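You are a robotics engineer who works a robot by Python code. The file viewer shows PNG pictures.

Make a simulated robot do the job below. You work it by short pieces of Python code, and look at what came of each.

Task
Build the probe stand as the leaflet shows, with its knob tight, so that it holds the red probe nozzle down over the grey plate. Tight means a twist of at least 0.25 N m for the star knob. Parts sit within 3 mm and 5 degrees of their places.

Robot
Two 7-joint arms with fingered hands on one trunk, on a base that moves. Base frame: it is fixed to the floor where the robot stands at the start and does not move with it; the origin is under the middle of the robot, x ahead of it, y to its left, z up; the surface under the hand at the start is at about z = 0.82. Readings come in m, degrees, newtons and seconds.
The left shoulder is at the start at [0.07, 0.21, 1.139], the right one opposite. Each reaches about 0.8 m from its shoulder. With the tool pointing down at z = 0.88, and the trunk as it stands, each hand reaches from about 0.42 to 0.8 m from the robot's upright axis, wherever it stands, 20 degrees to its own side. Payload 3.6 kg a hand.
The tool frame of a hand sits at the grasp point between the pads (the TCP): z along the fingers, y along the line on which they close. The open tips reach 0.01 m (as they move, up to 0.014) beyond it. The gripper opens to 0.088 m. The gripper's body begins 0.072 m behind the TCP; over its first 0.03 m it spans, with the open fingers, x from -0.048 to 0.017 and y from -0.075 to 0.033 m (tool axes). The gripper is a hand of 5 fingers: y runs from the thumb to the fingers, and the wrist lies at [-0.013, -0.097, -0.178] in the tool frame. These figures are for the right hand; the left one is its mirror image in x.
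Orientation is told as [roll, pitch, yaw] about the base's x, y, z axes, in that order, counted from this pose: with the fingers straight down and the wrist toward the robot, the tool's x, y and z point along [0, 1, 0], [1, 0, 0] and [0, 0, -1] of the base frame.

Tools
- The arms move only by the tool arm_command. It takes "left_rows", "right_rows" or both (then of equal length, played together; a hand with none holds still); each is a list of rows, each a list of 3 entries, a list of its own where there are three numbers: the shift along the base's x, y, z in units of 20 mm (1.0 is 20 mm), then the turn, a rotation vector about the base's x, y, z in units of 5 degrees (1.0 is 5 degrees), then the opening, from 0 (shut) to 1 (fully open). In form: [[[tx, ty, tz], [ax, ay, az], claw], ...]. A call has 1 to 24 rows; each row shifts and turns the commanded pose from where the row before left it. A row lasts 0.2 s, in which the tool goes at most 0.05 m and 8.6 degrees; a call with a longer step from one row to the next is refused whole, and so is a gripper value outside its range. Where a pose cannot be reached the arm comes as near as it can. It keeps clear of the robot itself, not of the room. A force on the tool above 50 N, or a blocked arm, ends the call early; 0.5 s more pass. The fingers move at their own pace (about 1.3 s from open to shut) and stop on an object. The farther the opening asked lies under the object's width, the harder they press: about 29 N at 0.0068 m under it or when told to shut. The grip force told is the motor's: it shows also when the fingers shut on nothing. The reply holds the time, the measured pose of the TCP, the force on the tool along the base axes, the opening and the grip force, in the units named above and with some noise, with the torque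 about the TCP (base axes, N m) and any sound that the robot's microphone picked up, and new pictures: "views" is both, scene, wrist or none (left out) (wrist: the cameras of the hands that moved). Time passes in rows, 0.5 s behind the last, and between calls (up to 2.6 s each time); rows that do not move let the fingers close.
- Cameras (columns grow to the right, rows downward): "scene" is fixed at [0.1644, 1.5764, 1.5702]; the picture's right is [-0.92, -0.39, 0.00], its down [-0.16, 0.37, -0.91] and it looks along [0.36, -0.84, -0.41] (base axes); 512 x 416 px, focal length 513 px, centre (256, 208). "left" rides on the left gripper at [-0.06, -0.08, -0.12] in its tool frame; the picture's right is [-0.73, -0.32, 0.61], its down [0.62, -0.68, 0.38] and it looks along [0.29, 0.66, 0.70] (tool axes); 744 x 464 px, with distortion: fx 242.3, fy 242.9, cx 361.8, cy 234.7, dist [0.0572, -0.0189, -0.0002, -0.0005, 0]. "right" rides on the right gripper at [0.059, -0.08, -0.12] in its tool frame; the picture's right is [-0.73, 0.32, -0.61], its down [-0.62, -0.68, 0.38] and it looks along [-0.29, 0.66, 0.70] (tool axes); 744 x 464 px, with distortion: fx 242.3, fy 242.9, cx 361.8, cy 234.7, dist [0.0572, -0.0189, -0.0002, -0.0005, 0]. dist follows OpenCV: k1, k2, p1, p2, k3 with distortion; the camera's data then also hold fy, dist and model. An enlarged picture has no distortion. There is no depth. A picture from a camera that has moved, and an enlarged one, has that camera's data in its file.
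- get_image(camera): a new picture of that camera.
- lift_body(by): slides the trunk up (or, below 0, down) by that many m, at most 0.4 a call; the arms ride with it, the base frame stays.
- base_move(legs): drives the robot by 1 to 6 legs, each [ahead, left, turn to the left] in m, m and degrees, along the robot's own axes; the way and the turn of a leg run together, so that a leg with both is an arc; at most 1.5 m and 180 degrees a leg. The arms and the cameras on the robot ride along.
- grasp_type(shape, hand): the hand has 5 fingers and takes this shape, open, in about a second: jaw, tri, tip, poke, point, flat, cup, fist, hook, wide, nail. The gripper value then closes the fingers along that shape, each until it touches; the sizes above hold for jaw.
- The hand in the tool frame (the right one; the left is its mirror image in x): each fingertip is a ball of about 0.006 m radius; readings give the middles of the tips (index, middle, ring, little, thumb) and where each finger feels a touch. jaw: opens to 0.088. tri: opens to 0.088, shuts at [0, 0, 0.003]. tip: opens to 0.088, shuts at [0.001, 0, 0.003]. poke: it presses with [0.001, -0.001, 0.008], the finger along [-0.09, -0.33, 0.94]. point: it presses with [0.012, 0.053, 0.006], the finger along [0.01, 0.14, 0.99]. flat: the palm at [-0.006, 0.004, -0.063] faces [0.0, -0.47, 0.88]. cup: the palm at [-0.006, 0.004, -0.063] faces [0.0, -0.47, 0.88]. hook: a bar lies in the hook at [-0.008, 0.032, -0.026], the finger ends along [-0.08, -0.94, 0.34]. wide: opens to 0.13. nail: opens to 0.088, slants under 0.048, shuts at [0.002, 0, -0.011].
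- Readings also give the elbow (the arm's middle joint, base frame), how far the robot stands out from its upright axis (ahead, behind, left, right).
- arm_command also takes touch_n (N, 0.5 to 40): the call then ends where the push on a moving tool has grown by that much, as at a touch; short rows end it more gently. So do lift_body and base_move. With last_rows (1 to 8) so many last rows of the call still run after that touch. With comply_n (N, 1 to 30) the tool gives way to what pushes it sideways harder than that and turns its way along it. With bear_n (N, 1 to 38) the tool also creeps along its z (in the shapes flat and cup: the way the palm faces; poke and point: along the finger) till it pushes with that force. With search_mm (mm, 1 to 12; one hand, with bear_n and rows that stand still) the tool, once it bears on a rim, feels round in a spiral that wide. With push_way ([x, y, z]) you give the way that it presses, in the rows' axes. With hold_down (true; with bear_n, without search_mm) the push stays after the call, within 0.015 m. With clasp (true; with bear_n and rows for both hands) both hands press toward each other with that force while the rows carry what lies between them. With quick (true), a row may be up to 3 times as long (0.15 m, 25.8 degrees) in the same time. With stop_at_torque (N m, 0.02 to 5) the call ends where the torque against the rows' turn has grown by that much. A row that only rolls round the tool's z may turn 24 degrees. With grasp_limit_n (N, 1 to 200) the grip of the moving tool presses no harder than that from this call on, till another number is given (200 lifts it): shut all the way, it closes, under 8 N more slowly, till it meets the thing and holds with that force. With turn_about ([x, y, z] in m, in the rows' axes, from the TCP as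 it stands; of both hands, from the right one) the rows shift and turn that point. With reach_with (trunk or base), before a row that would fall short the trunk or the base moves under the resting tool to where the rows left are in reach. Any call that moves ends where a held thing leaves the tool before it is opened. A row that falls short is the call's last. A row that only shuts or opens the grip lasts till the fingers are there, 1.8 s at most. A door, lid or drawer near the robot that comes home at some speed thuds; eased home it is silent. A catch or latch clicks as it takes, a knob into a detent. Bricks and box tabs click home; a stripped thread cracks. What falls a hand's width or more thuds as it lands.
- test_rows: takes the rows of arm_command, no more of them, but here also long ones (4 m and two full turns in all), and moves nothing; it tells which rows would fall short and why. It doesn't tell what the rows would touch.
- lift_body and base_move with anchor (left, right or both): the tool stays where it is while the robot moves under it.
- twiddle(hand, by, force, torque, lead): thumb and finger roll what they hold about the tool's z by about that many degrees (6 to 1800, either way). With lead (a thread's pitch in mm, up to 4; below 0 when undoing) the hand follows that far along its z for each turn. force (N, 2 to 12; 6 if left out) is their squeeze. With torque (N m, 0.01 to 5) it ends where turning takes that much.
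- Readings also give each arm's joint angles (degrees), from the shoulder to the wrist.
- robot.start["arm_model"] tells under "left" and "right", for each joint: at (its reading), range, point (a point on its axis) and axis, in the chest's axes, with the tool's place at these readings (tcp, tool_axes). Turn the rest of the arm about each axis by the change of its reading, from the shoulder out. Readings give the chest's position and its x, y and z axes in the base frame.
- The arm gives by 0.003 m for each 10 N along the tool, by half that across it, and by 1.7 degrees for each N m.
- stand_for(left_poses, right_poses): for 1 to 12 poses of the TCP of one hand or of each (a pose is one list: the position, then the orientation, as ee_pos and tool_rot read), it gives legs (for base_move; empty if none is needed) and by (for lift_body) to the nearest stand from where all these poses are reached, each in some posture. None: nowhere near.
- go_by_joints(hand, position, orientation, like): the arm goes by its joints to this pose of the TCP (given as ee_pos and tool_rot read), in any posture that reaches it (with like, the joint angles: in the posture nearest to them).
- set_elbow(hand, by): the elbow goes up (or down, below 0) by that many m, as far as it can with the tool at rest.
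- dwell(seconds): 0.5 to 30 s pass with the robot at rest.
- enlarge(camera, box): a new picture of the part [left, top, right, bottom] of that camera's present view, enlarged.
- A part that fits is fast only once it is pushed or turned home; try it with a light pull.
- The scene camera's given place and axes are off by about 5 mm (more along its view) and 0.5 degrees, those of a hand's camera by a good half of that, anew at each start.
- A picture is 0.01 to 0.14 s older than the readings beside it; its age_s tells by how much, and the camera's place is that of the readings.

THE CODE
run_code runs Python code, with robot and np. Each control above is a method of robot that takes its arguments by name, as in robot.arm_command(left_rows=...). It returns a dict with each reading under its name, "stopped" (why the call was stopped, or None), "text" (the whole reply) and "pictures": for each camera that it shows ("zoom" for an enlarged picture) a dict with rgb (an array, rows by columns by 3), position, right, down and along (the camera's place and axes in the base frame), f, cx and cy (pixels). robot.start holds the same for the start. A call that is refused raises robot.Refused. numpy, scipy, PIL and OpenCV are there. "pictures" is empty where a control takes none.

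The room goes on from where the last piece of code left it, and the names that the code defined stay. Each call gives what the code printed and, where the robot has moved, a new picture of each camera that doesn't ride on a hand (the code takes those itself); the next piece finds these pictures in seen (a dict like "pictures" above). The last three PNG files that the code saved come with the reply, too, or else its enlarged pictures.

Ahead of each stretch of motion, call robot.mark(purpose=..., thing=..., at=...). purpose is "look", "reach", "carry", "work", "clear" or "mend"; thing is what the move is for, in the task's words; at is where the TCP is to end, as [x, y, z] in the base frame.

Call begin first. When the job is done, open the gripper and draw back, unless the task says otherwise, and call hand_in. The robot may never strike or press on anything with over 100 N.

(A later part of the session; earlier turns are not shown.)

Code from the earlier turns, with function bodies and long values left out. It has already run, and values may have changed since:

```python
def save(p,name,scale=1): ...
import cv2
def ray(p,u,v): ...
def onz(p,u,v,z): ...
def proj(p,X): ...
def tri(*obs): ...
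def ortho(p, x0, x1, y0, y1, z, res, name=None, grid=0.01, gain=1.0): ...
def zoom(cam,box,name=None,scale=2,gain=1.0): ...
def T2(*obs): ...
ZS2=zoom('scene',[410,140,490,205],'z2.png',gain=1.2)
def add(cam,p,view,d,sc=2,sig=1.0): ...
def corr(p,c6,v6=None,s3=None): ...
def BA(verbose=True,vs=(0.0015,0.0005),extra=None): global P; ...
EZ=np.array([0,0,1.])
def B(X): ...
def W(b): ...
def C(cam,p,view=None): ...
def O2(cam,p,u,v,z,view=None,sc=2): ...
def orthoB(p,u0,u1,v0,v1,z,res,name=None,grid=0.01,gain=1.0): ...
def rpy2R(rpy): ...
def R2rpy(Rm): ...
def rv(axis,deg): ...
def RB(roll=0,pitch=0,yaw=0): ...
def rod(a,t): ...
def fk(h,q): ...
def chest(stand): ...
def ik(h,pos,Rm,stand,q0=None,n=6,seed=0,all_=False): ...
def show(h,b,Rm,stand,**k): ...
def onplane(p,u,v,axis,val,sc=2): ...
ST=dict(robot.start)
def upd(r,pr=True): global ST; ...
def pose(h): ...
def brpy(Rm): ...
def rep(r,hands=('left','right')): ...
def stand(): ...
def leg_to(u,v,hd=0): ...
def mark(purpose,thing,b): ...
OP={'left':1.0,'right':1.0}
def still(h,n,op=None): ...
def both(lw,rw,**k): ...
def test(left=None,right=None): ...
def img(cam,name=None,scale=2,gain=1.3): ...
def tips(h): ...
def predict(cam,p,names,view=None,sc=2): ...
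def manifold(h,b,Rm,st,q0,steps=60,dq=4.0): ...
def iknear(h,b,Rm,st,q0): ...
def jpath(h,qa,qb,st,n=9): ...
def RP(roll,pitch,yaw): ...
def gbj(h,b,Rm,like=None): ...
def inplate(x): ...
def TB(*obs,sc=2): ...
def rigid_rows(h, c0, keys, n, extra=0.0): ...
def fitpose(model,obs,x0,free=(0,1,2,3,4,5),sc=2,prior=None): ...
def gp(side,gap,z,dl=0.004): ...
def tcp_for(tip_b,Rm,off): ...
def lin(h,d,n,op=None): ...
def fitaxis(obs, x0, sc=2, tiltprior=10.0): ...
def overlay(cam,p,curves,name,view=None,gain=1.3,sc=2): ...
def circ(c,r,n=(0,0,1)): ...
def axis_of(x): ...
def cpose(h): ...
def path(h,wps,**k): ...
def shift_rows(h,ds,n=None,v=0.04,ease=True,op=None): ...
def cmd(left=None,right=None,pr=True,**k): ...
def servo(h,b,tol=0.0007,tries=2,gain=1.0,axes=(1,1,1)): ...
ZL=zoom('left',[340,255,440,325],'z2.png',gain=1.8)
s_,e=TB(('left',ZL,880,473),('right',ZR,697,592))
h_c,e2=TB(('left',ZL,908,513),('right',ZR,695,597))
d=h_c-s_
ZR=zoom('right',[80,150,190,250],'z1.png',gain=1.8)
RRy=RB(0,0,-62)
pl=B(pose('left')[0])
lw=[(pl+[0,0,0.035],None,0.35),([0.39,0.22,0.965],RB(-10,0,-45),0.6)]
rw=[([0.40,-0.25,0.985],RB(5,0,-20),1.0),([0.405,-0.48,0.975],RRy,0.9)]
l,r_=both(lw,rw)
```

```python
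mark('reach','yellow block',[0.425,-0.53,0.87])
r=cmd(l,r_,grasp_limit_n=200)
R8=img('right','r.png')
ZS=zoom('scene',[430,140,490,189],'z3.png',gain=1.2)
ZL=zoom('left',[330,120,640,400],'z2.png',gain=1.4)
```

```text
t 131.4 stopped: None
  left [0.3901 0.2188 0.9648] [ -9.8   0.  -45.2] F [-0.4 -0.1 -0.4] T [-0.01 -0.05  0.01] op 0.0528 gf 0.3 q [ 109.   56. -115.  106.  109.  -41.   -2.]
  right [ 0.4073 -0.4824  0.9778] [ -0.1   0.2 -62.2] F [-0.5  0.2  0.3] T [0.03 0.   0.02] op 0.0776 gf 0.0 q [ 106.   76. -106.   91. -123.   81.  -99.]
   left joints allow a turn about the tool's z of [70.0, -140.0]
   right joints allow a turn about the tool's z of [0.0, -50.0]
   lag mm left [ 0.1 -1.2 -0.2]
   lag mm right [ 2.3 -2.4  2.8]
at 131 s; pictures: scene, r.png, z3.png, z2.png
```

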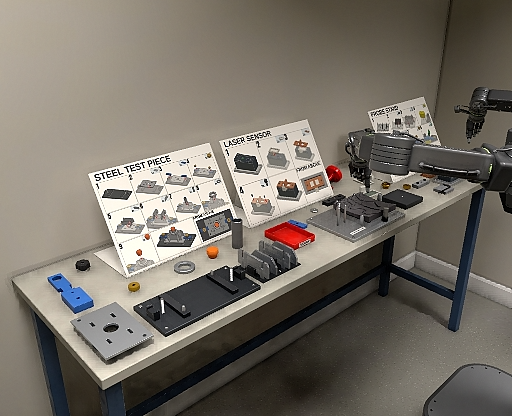

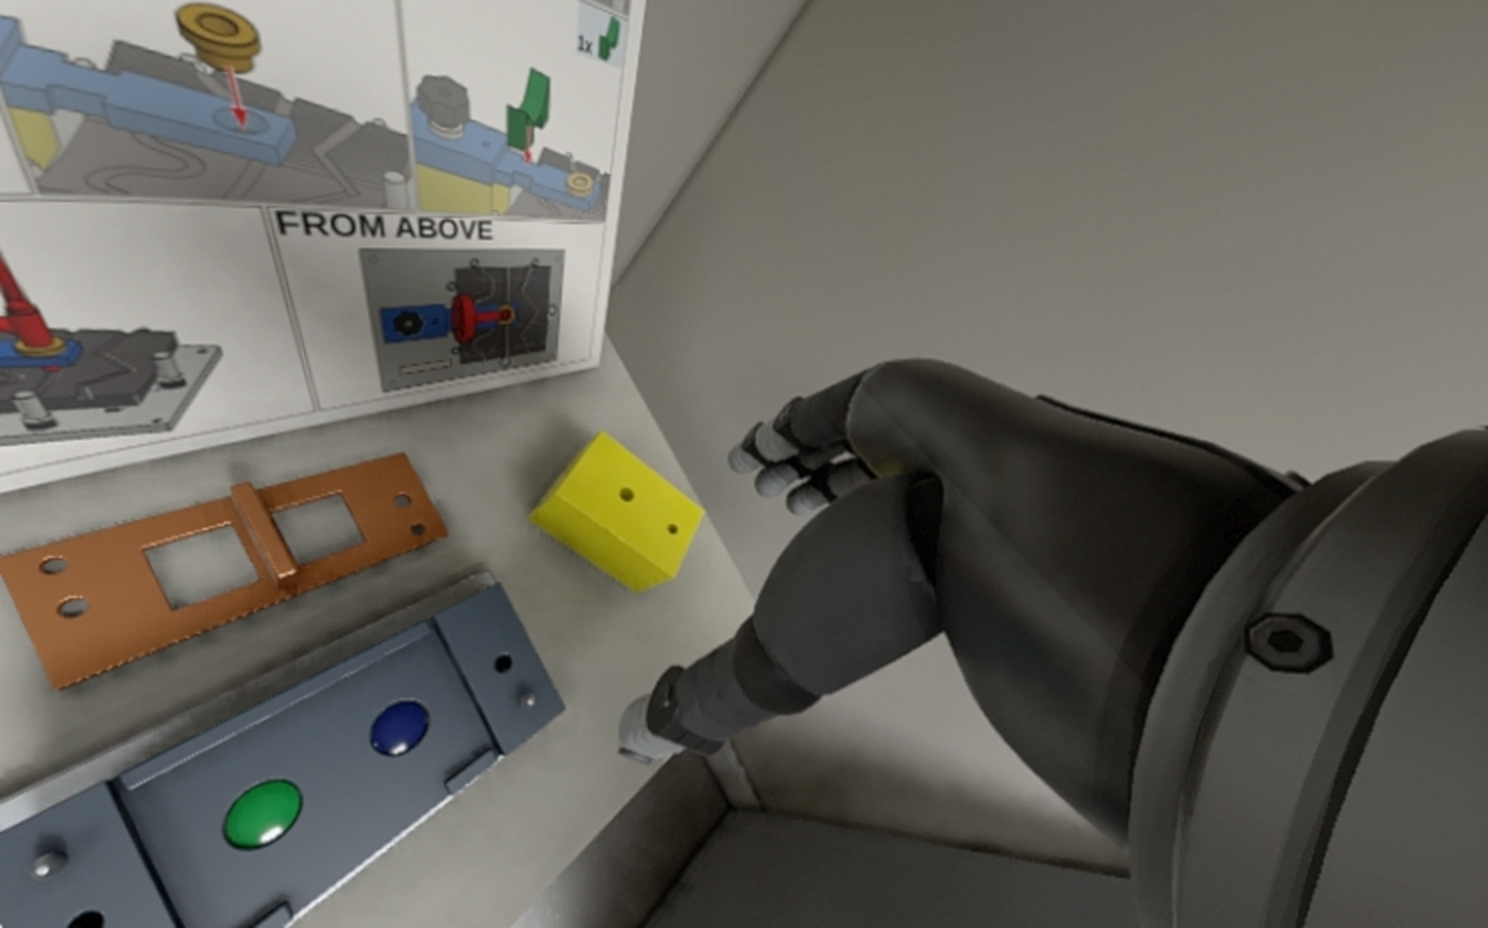

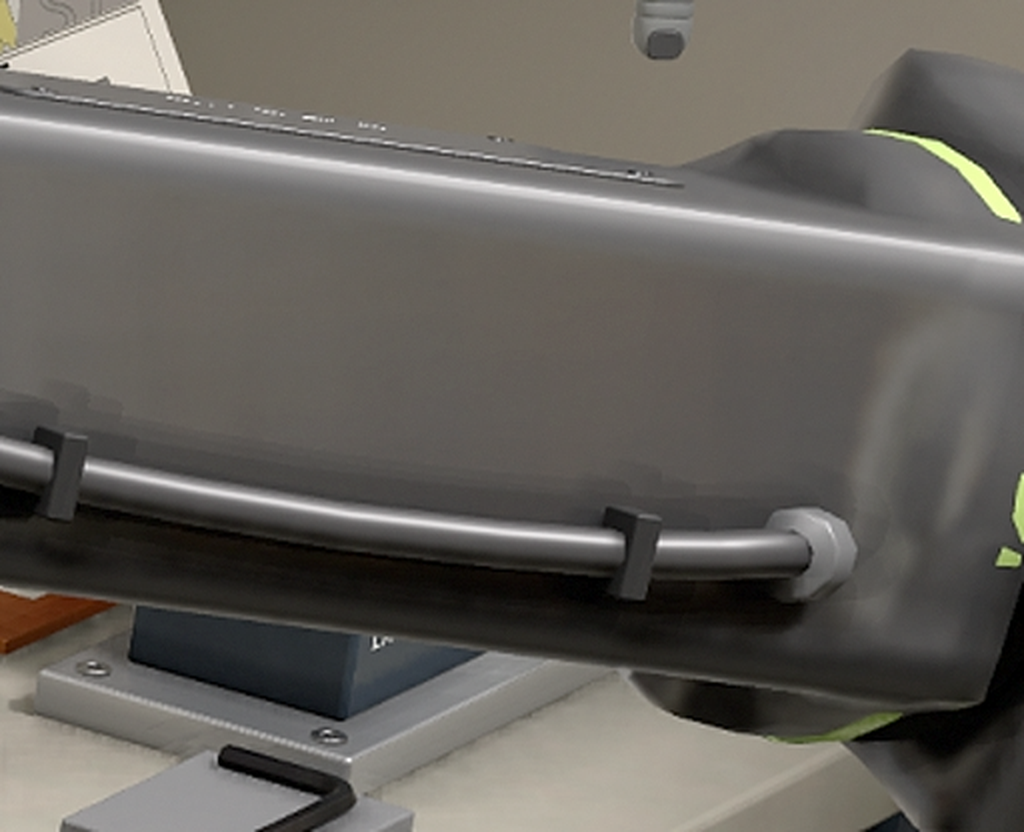

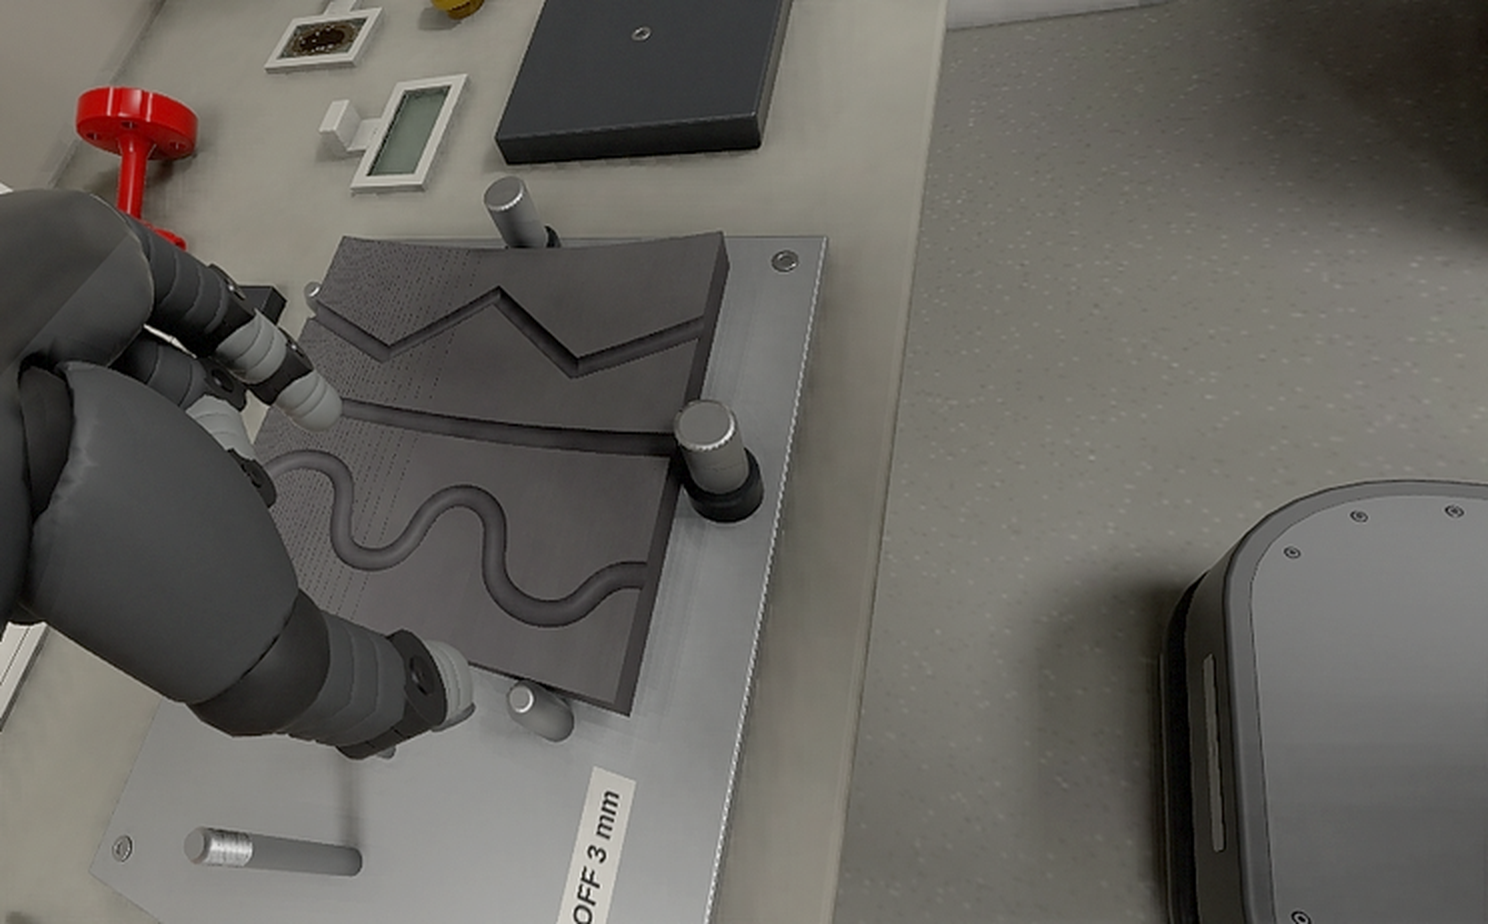

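```python
ZY=zoom('right',[255,205,365,305],'z1.png',gain=1.0)
Z=zoom('right',[195,0,325,115],'z2.png',gain=1.4); ZP8=Z
Z=zoom('right',[170,115,295,200],'z3.png',gain=1.6); ZPA=Z
```

```text
at 131 s; pictures: z1.png, z2.png, z3.png
```

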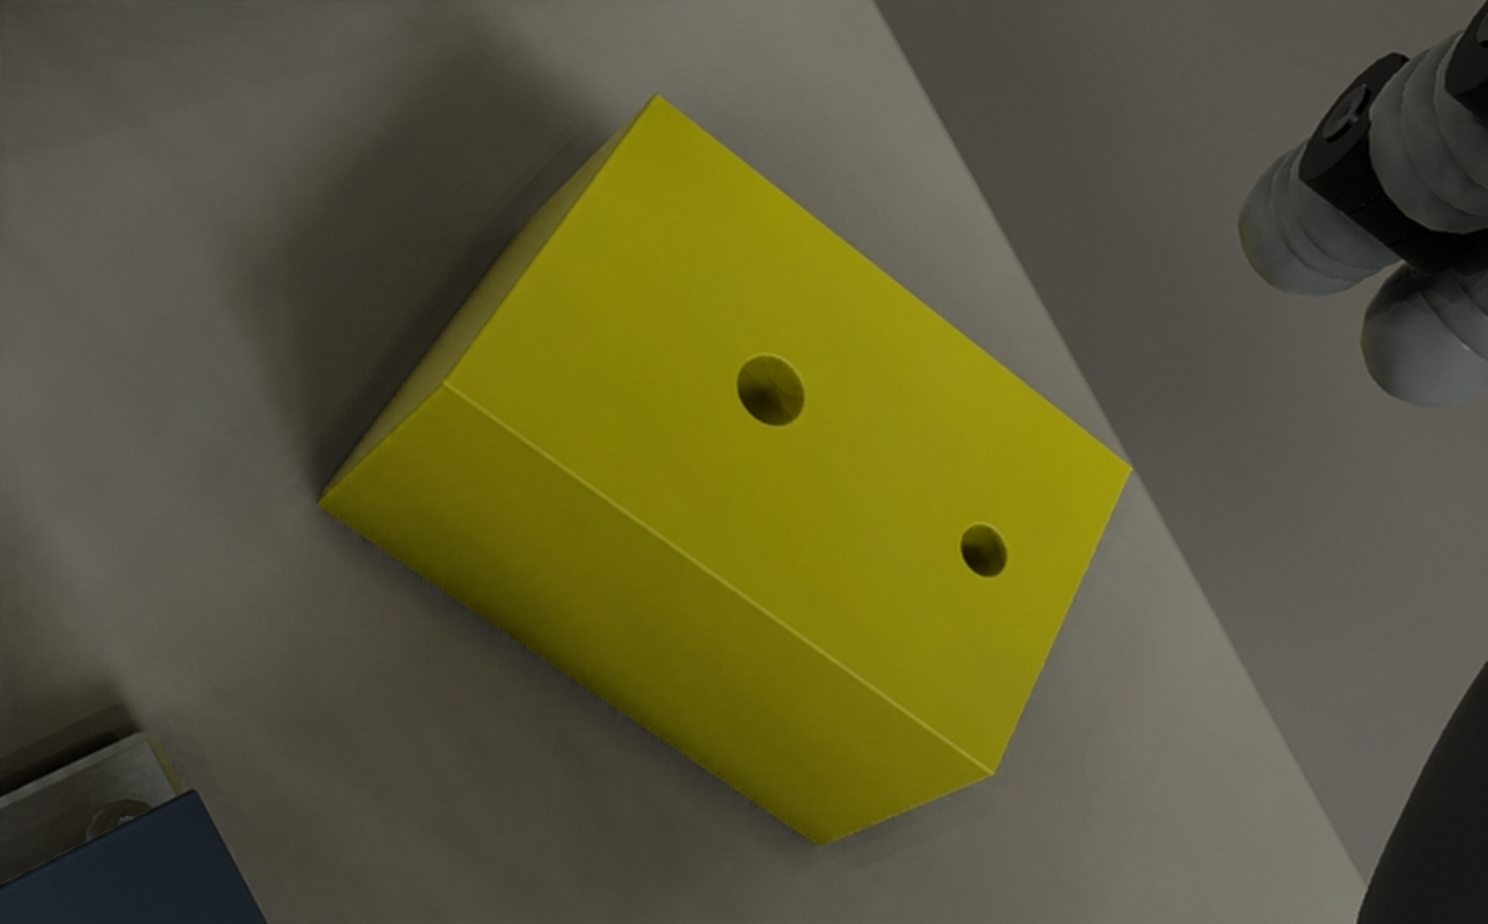

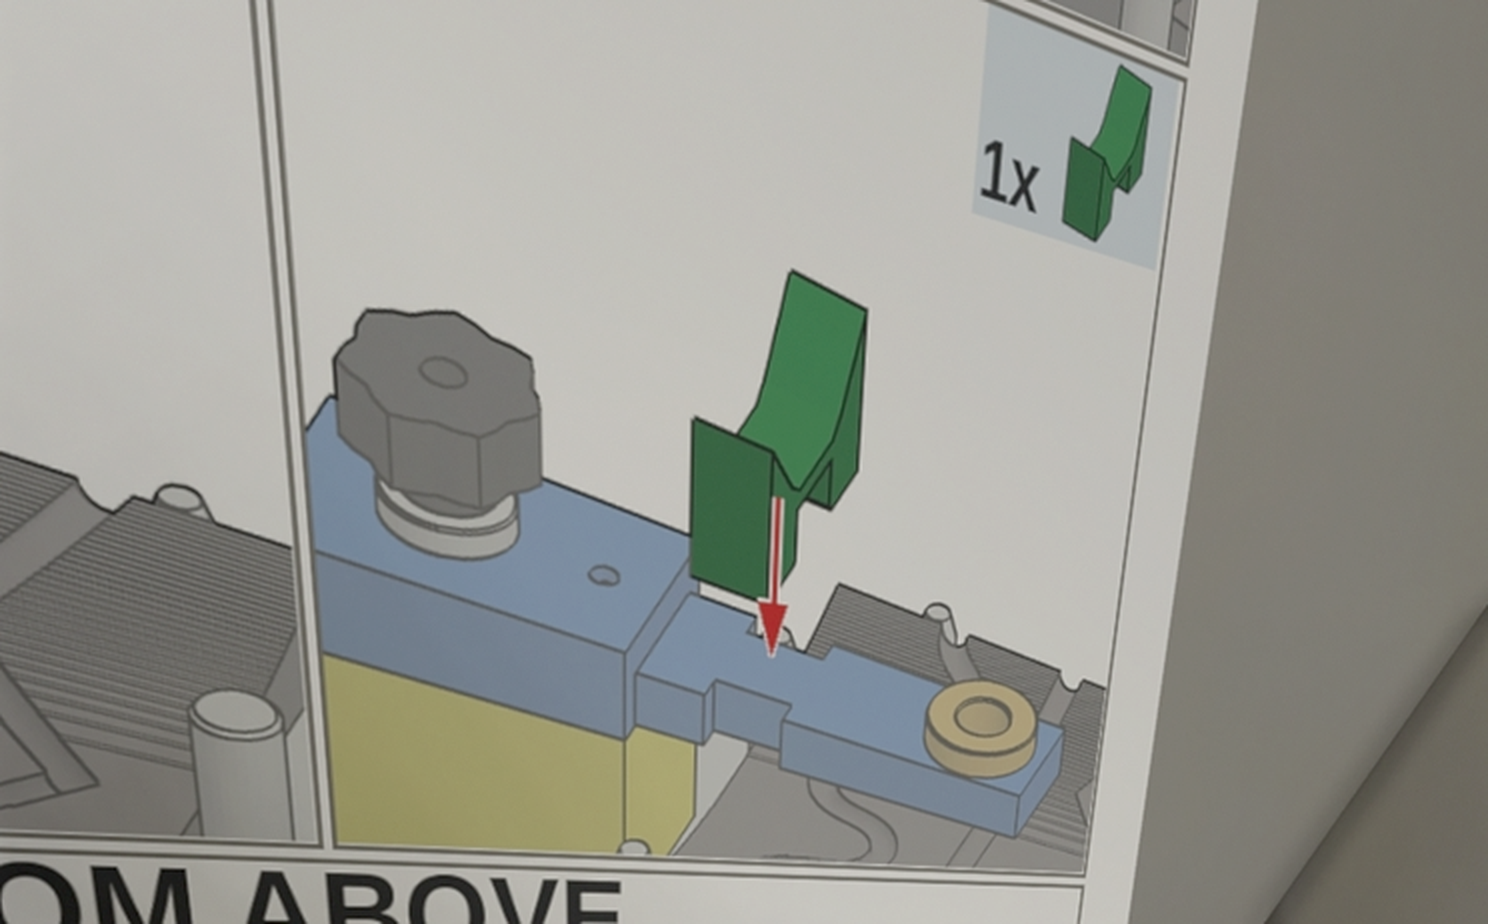

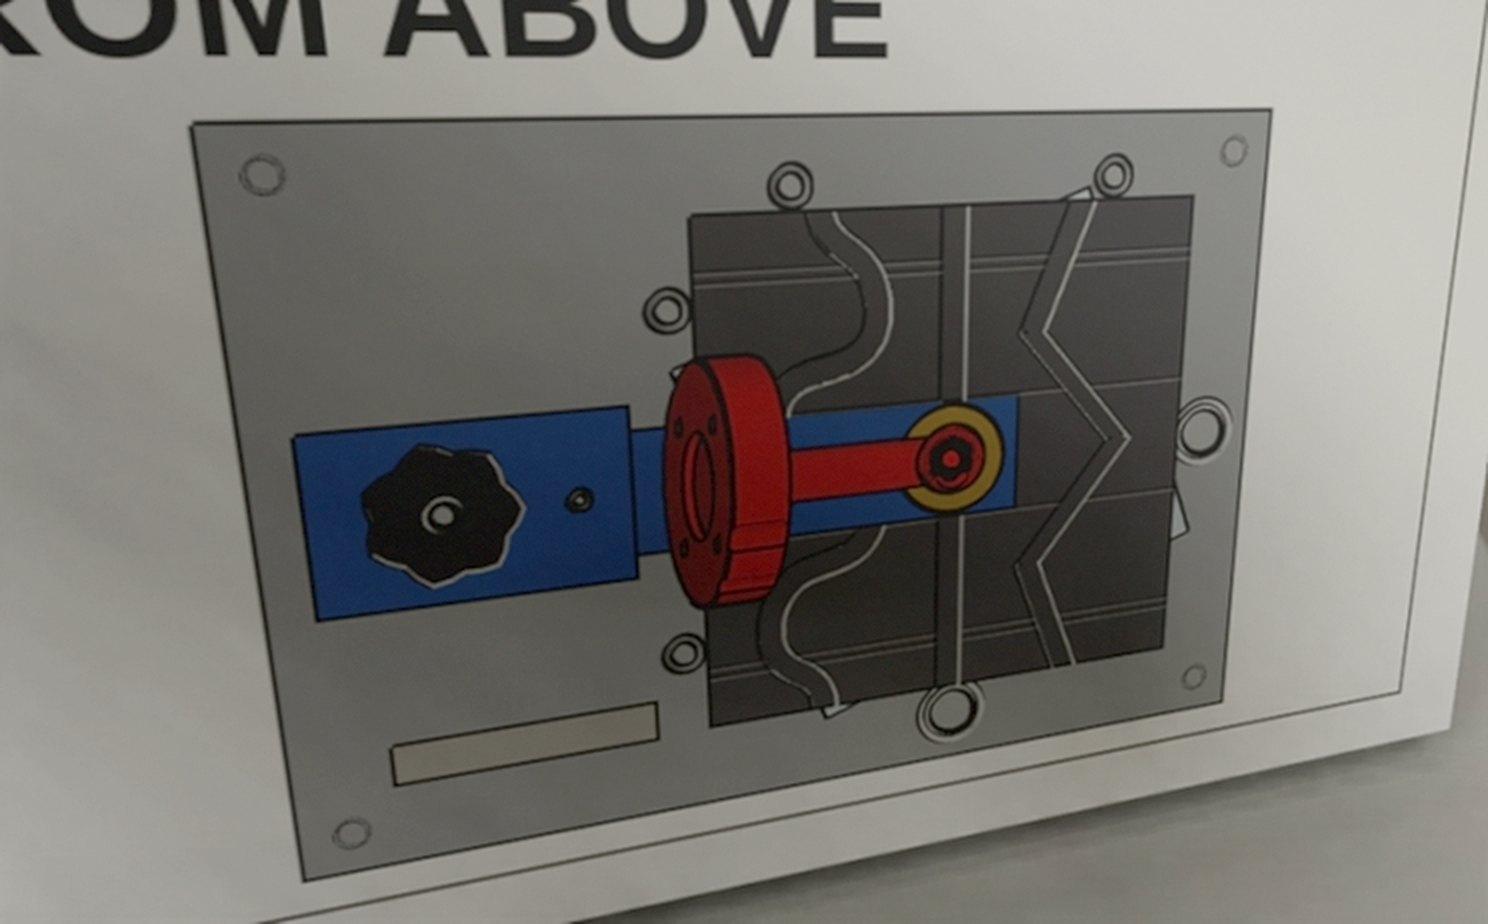

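```python
print(TB(('right',ZY,771,389),('scene',ZS2,657,247)),TB(('right',ZY,984,550),('scene',ZS2,767,258)),TB(('right',ZY,993,774),('scene',ZS2,810,286)),TB(('right',ZY,820,846),('scene',ZS2,792,409)))
for zt in (0.868,0.87,0.872):
    q={k:O2('right',ZY,*uv,zt) for k,uv in dict(A=(657,94),B=(1133,468),C=(993,774),D=(445,383),big=(771,389),sm=(984,550)).items()}
    print(zt,{k:np.round(v[:2],4) for k,v in q.items()},np.linalg.norm(q['big']-q['sm']),np.linalg.norm(q['A']-q['B']),np.linalg.norm(q['A']-q['D']))
print(O2('right',ZY,318,502,0.8245),O2('right',ZY,820,846,0.8245))
for n,uv in dict(BR=(501,587),FR=(564,707),BL=(115,778),pin=(527,701)).items(): print('sensor',n,O2('right',R8,*uv,0.892))
print('sensor corner',TB(('right',R8,564,707),('scene',ZS2,737,287)))
```

```text
(array([ 0.4518, -0.5436,  0.8663]), [0.1, 0.1]) (array([ 0.4219, -0.5602,  0.8661]), [0.1, 0.1]) (array([ 0.3984, -0.5444,  0.8662]), [0.6, 0.6]) (array([ 0.3978, -0.5446,  0.8233]), [0.1, 0.1])
0.868 {'A': array([ 0.491 , -0.5486]), 'B': array([ 0.4216, -0.587 ]), 'C': array([ 0.3981, -0.5437]), 'D': array([ 0.4672, -0.5056]), 'big': array([ 0.4517, -0.5424]), 'sm': array([ 0.422 , -0.5587])} 0.03384533592564558 0.07932152144397431 0.04920276237214319
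0.87 {'A': array([ 0.4904, -0.5472]), 'B': array([ 0.4216, -0.5853]), 'C': array([ 0.3983, -0.5423]), 'D': array([ 0.4668, -0.5046]), 'big': array([ 0.4514, -0.5411]), 'sm': array([ 0.422 , -0.5572])} 0.03354938703553547 0.07862792170294189 0.048772525752646394
0.872 {'A': array([ 0.4898, -0.5458]), 'B': array([ 0.4216, -0.5835]), 'C': array([ 0.3985, -0.541 ]), 'D': array([ 0.4664, -0.5035]), 'big': array([ 0.4512, -0.5397]), 'sm': array([ 0.422 , -0.5557])} 0.03325343814542547 0.07793432196190932 0.048342289133149544
[ 0.4674 -0.506   0.8245] [ 0.398  -0.5439  0.8245]
sensor BR [ 0.4361 -0.4546  0.892 ]
sensor FR [ 0.3839 -0.4547  0.892 ]
sensor BL [ 0.4374 -0.3578  0.892 ]
sensor pin [ 0.394  -0.4445  0.892 ]
sensor corner (array([ 0.3832, -0.4555,  0.8902]), [0.3, 0.3])
at 131 s; pictures: none, as the robot has not moved
```

```python
RRy=RB(0,0,-61); cY=np.array([0.4448,-0.5472,0.8545])
rows=path('right',[(cY+[-0.004,0.005,0.055],RRy,0.85),(cY,RRy,0.85)],v=0.025); test(right=rows)
r=cmd(right=rows)
print(tips('right'))
ZY2=zoom('right',[230,180,470,400],'z1.png',gain=1.2)
```

```text
test: every row is in reach
right fingertips at the last pose, as now bent (base frame): [[0.189, -0.727, 0.852], [0.175, -0.729, 0.852], [0.161, -0.73, 0.855], [0.149, -0.728, 0.868], [0.176, -0.635, 0.853]]
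t 133.7 stopped: None
  right [ 0.4437 -0.5422  0.8652] [  0.3   1.7 -61.2] F [ 0.2  0.2 23.6] T [ 1.1   0.66 -0.02] op 0.0763 gf 0.0 q [  92.   66. -114.   63. -114.   56. -106.]
   right_touch [None, None, None, None, [-0.0019, -0.053, 0.0028]]
   right joints allow a turn about the tool's z of [50.0, -40.0]
   lag mm right [-1.1  5.  10.7]
[[ 0.4682 -0.5778  0.8605]
 [ 0.4571 -0.5851  0.861 ]
 [ 0.4451 -0.5918  0.8644]
 [ 0.4329 -0.5949  0.8769]
 [ 0.4169 -0.4964  0.8671]]
at 134 s; pictures: scene, z1.png
```

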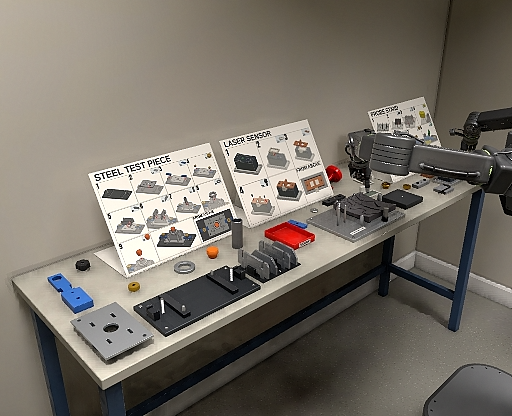

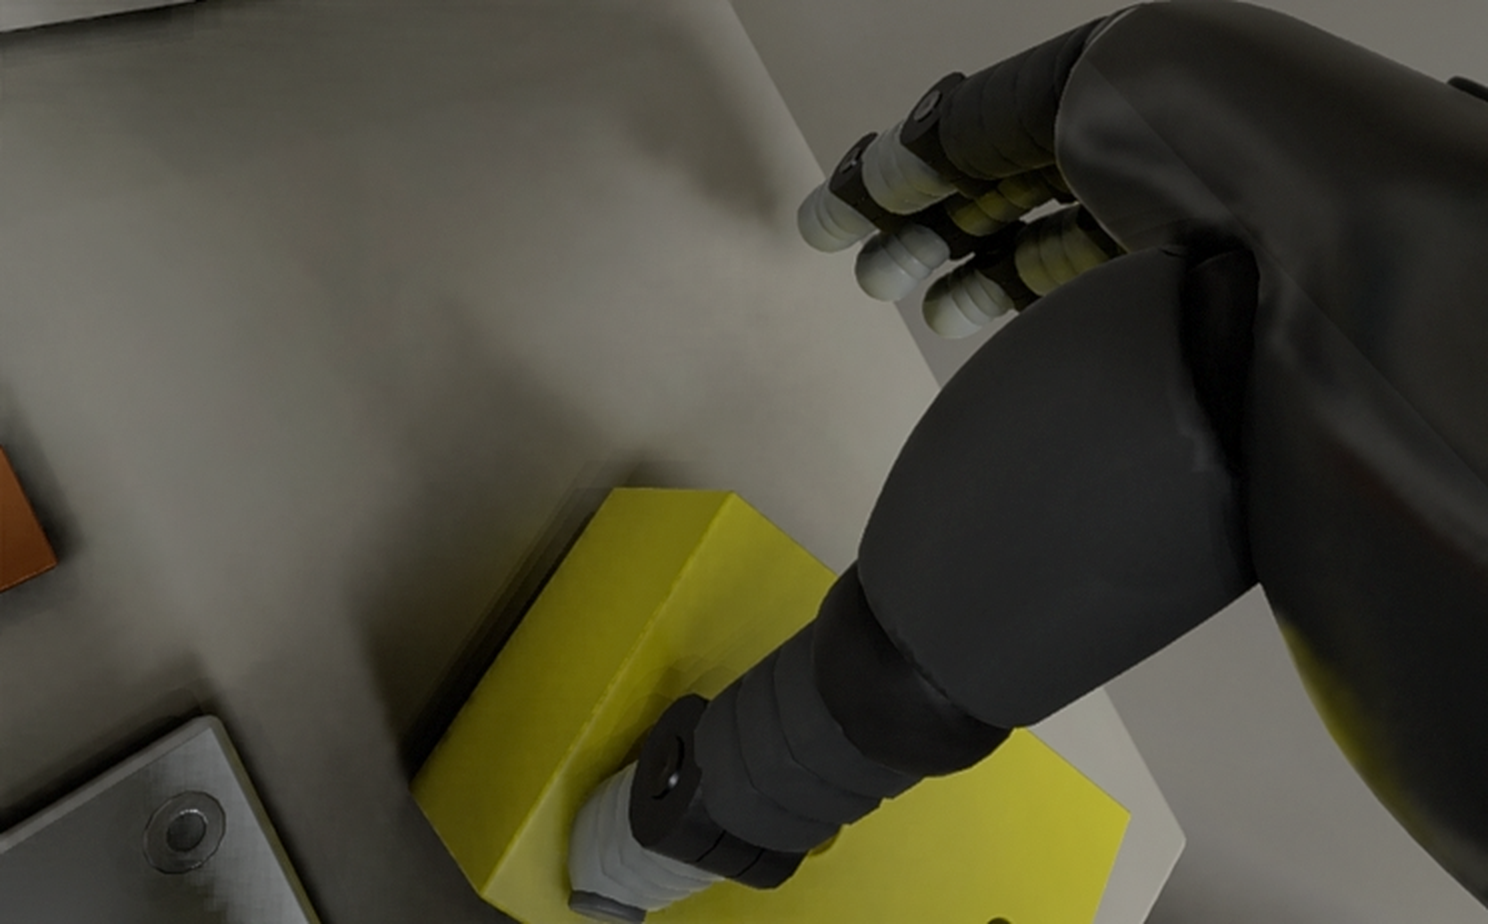

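```python
for k,uv in dict(A=(733,491),B=(1131,815),D=(483,893),big=(815,838),sm=(999,933)).items(): print(k,O2('right',ZY2,*uv,0.8663))
print('A bottom',O2('right',ZY2,616,489,0.8235),'screw',O2('right',ZY2,184,831,0.835),'table corner',O2('right',ZY2,1186,841,0.8235))
print(O2('right',ZY,122,822,0.835))
mark('mend','yellow block',[0.443,-0.545,0.885])
r=cmd(right=shift_rows('right',[[0,0,0.03]],v=0.012))
R9=img('right','r.png')
```

```text
A [ 0.4414 -0.5338  0.8663]
B [ 0.3624 -0.5723  0.8663]
D [ 0.422  -0.483   0.8663]
big [ 0.3992 -0.5201  0.8663]
sm [ 0.3704 -0.5385  0.8663]
A bottom [ 0.4465 -0.542   0.8235] screw [ 0.4404 -0.4664  0.835 ] table corner [ 0.3126 -0.6269  0.8235]
[ 0.4421 -0.4662  0.835 ]
t 135.0 stopped: None
  right [ 0.4439 -0.5471  0.8853] [  0.    0.1 -61.2] F [-0.5  0.2 -0.4] T [-0.03 -0.   -0.01] op 0.0747 gf 0.0 q [  95.   68. -114.   67. -118.   59. -105.]
   right joints allow a turn about the tool's z of [50.0, -40.0]
   lag mm right [-0.9  0.1  0.8]
at 135 s; pictures: scene, r.png
```

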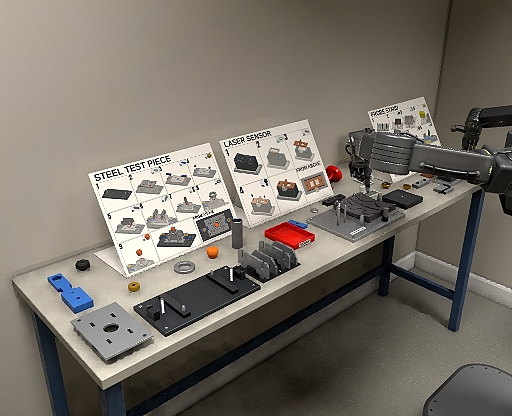

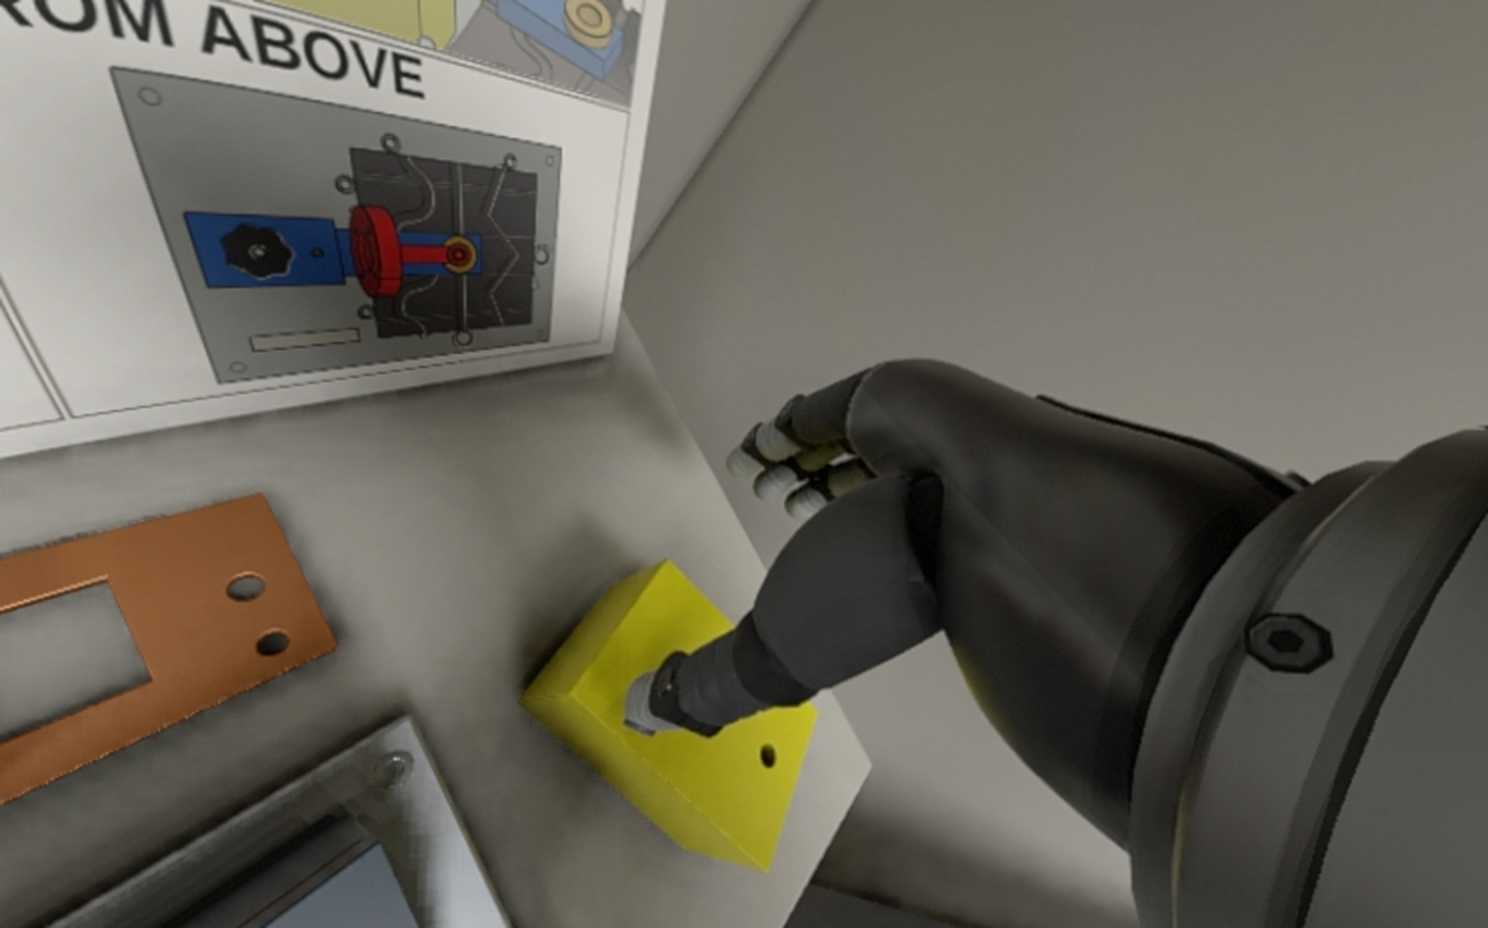

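```python
ZY=zoom('right',[245,265,445,450],'z1.png',gain=1.3)
ZS=zoom('scene',[430,140,490,189],'z3.png',gain=1.2)
```

```text
at 135 s; pictures: z1.png, z3.png
```

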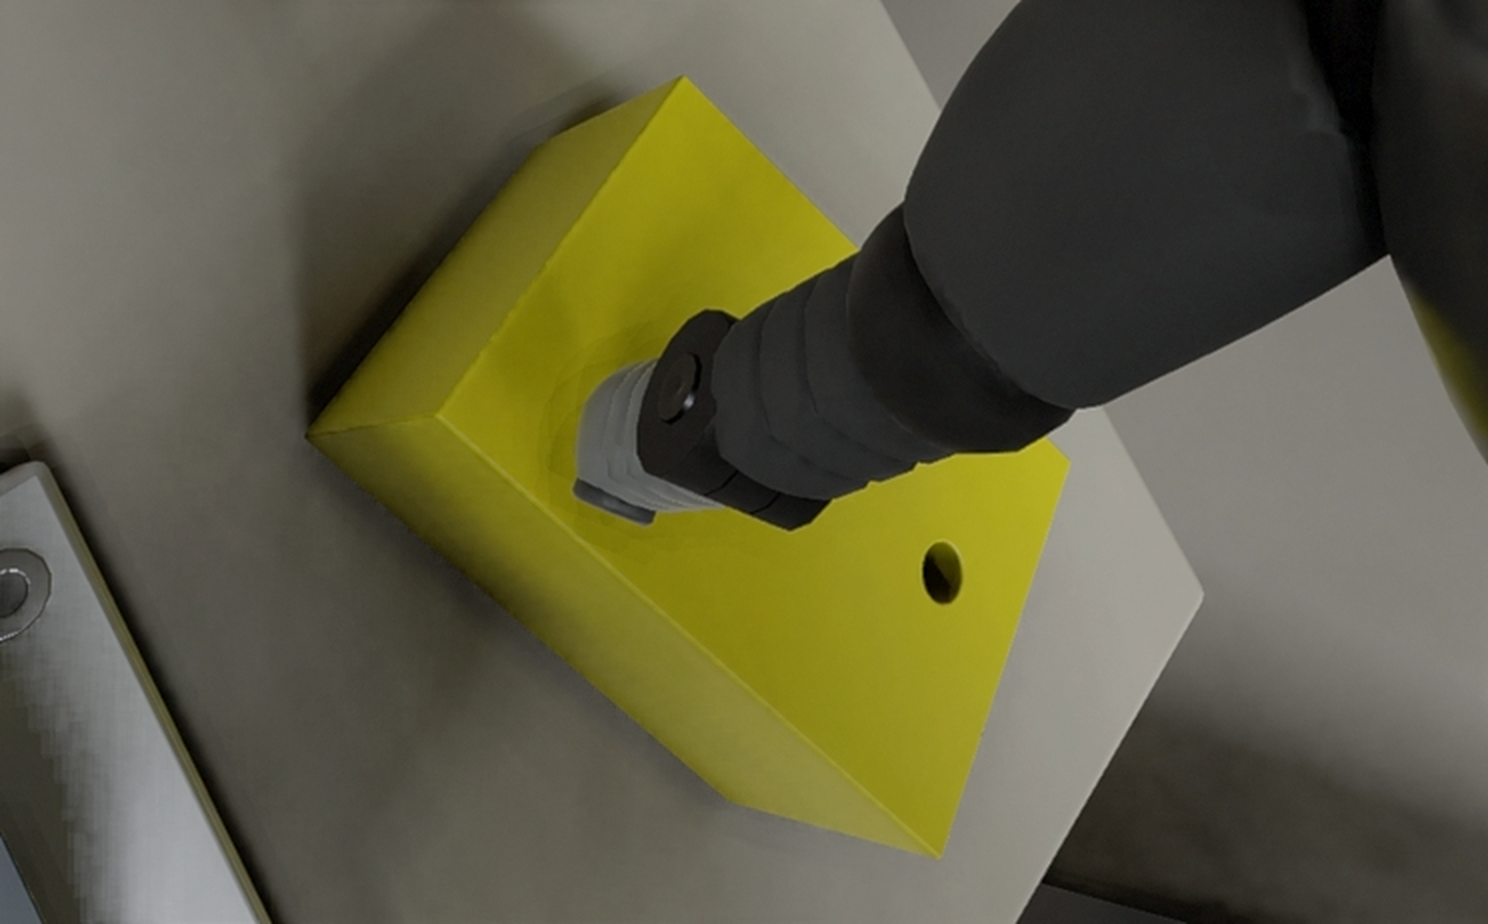

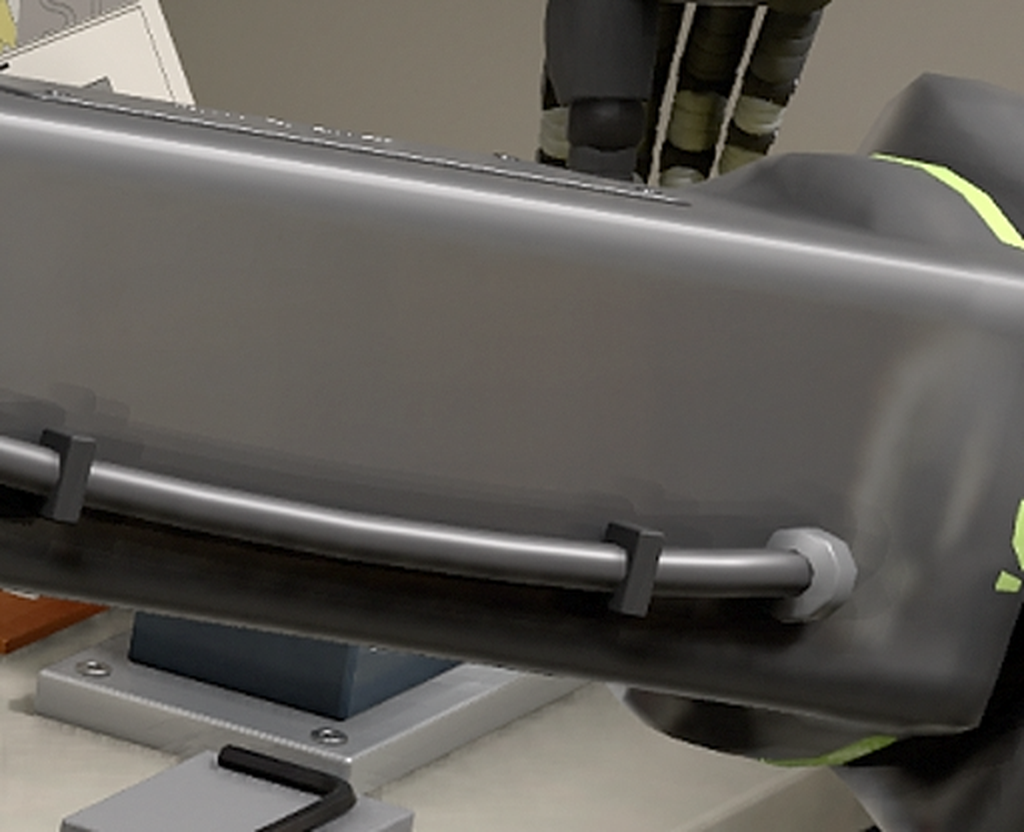

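```python
# block frame: x from small hole to big hole, origin at the bottom middle
YB={'A':[.04,-.025,.043],'B':[-.04,-.025,.043],'C':[-.04,.025,.043],'D':[.04,.025,.043],'Ab':[.04,-.025,0],'Bb':[-.04,-.025,0],'Cb':[-.04,.025,0],'Db':[.04,.025,0],'sm':[-.0275,0,.043],'big':[.0075,0,.043]}
obs=[('right',ZY,'A',684,75),('right',ZY,'B',1071,462),('right',ZY,'C',941,858),('right',ZY,'D',439,416),('right',ZY,'Ab',537,149),('right',ZY,'Db',306,436),('right',ZY,'Cb',729,799),('right',ZY,'sm',942,572)]
xY,e=fitpose(YB,obs,[0.40,-0.53,0.8235,0,0,25]); print(xY,e)
xY,e=fitpose(YB,obs,[0.40,-0.53,0.8235,0,0,25],free=(0,1,2,5)); print(xY,e)
```

```text
[ 0.4061 -0.5366  0.8214  0.358  -0.2211 19.7781] [0.1 0.6 0.4 0.2 0.4 0.1 0.4 0.8]
[ 0.4061 -0.5369  0.8213  0.      0.     19.7898] [0.2 0.5 0.5 0.3 0.5 0.1 0.5 0.8]
at 135 s; pictures: none, as the robot has not moved
```

```python
RRy=RB(0,0,-70.2); cY=np.array([0.4061,-0.5368,0.8535])
mark('reach','yellow block',cY)
rows=path('right',[(cY+[0,0,0.031],RRy,0.85)],v=0.02); r=cmd(right=rows)
Zc=zoom('right',[245,215,445,400],'z2.png',gain=1.3)
hsv=cv2.cvtColor(Zc['rgb'],cv2.COLOR_RGB2HSV); m=(hsv[...,0]>20)&(hsv[...,0]<40)&(hsv[...,1]>150)
Q=rv(EZ,xY[5]); uv=proj(C('right',Zc),[W(xY[:3]+Q@YB[k]) for k in ('A','Ab','Db','Cb','C','B')])
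poly=np.zeros(m.shape,np.uint8); cv2.fillPoly(poly,[cv2.convexHull(uv.astype(np.int32))],1); frac=(m&(poly>0)).sum()/m.sum(); print('inside',frac)
if frac>0.93:
    r=cmd(right=path('right',[(cY,RRy,0.85)],v=0.008,ease=False),touch_n=5); print(tips('right'))
    ZY=zoom('right',[230,200,470,420],'z1.png',gain=1.2)
```

```text
t 136.3 stopped: None
  right [ 0.4061 -0.5361  0.8848] [ -0.   -0.1 -69.9] F [ 0.4 -0.6  0.3] T [ 0.   -0.01 -0.01] op 0.0758 gf 0.1 q [  97.   73. -114.   78. -123.   68.  -92.]
   right joints allow a turn about the tool's z of [50.0, -50.0]
   lag mm right [0.  0.7 0.3]
inside 0.8869660672198366
at 136 s; pictures: scene, z2.png
```

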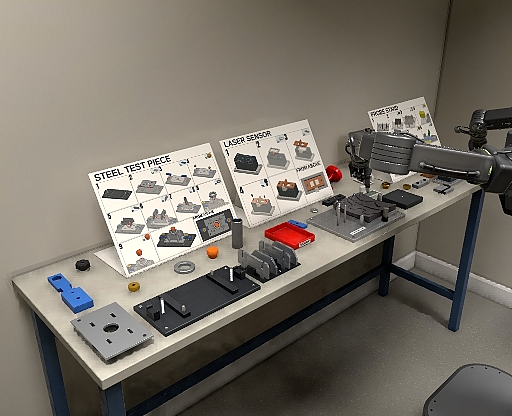

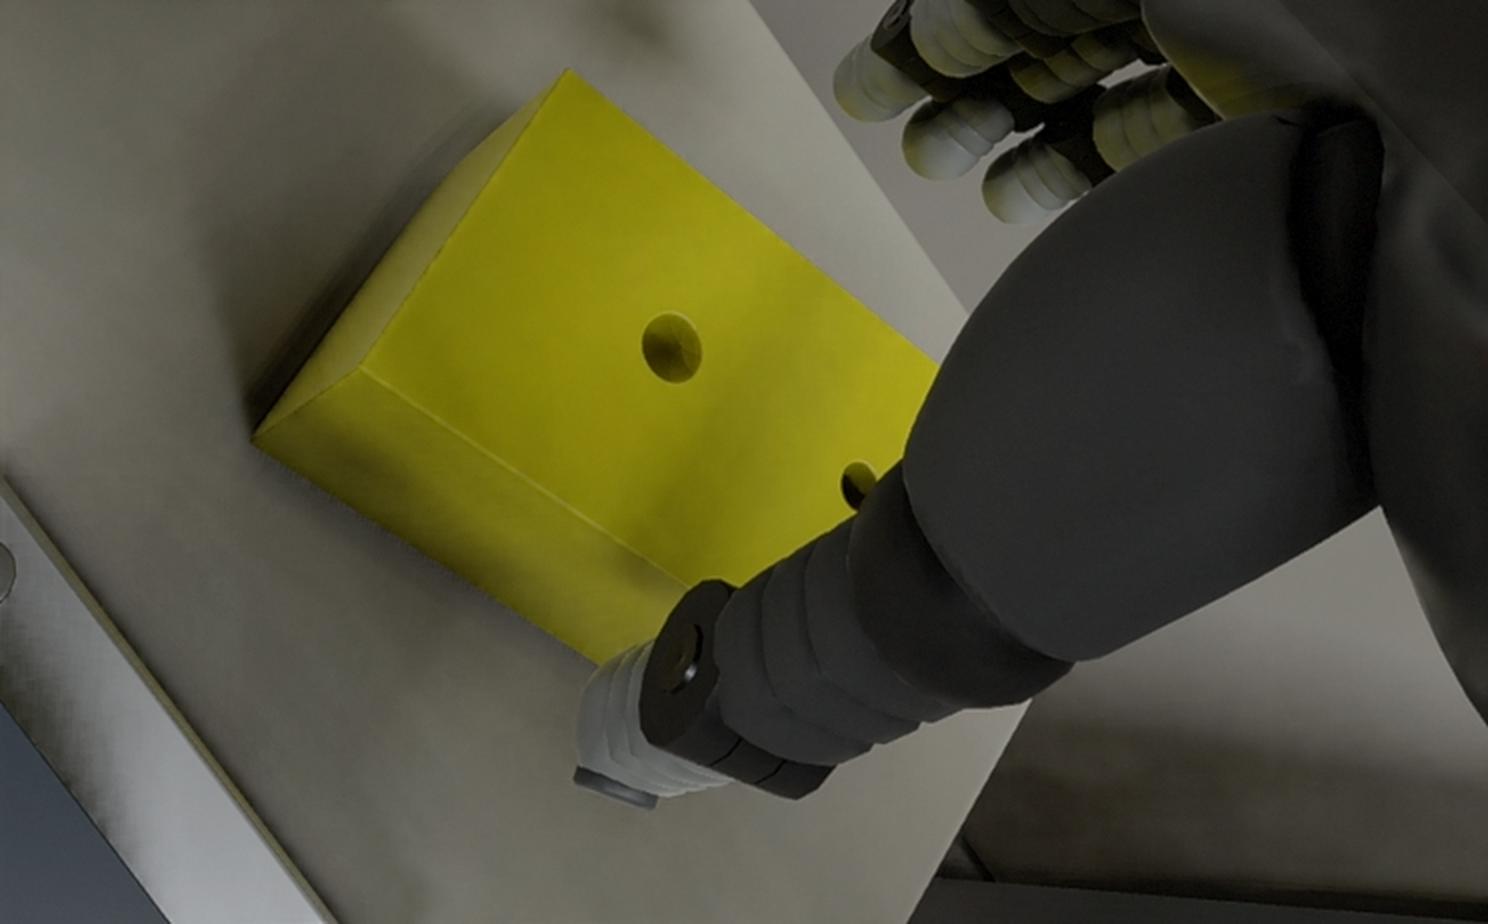

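```python
obs2=[('right',Zc,'A',568,68),('right',Zc,'D',360,367),('right',Zc,'Db',251,440),('right',Zc,'big',672,347),('right',Zc,'sm',860,485)]
x2,e=fitpose(YB,obs2,xY,free=(0,1,2,5)); print(x2,e)
x3,e=fitpose(YB,obs+obs2,xY,free=(0,1,2,5)); print(x3,e)
if np.linalg.norm(x2[:2]-xY[:2])<0.004:
    r=cmd(right=path('right',[([x3[0],x3[1],0.8535],RRy,0.85)],v=0.008,ease=False),touch_n=5)
    if not r['stopped']:
        r=cmd(right=still('right',1,0.0),grasp_limit_n=20); print(ST['right_fingertips'])
    ZY=zoom('right',[230,200,470,420],'z1.png',gain=1.2)
```

```text
[ 0.4071 -0.5394  0.8213  0.      0.     20.1743] [0.4 0.2 0.2 0.  0.3]
[ 0.4066 -0.5373  0.8222  0.      0.     19.5333] [0.9 0.7 0.6 1.  1.5 0.9 0.9 1.1 1.1 1.2 1.3 1.4 2. ]
t 138.1 stopped: None
  right [ 0.4063 -0.5383  0.8544] [ -0.1   0.  -69.9] F [-0.4 -1.1 -0.6] T [ 0.01 -0.01 -0.01] op 0.0758 gf 0.0 q [  93.   72. -115.   76. -124.   64.  -89.]
   right joints allow a turn about the tool's z of [50.0, -50.0]
   lag mm right [-0.3 -1.1  0.9]
t 139.9 stopped: None
  right [ 0.406  -0.5381  0.8544] [ -0.1   0.  -69.9] F [-0.8  0.2  0. ] T [ 0.02 -0.   -0.01] op 0.0441 gf 20.0 q [  93.   72. -115.   76. -124.   63.  -89.]
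   left_mean force [0.08, 0.3, -0.03]
   right_mean force [-0.02, -0.27, 0.02]
   right_touch [[0.0055, 0.0217, 0.0038], [-0.0091, 0.021, 0.0035], [-0.0224, 0.0196, 0.0009], None, [0.0014, -0.0282, 0.0031]]
   right joints allow a turn about the tool's z of [50.0, -50.0]
   lag mm right [-0.5 -0.9  0.9]
[[0.0054, 0.0257, 0.003], [-0.009, 0.025, 0.003], [-0.0228, 0.0238, 0.001], [-0.0357, 0.0236, -0.0104], [0.0008, -0.0317, 0.0041]]
at 140 s; pictures: scene, z1.png
```

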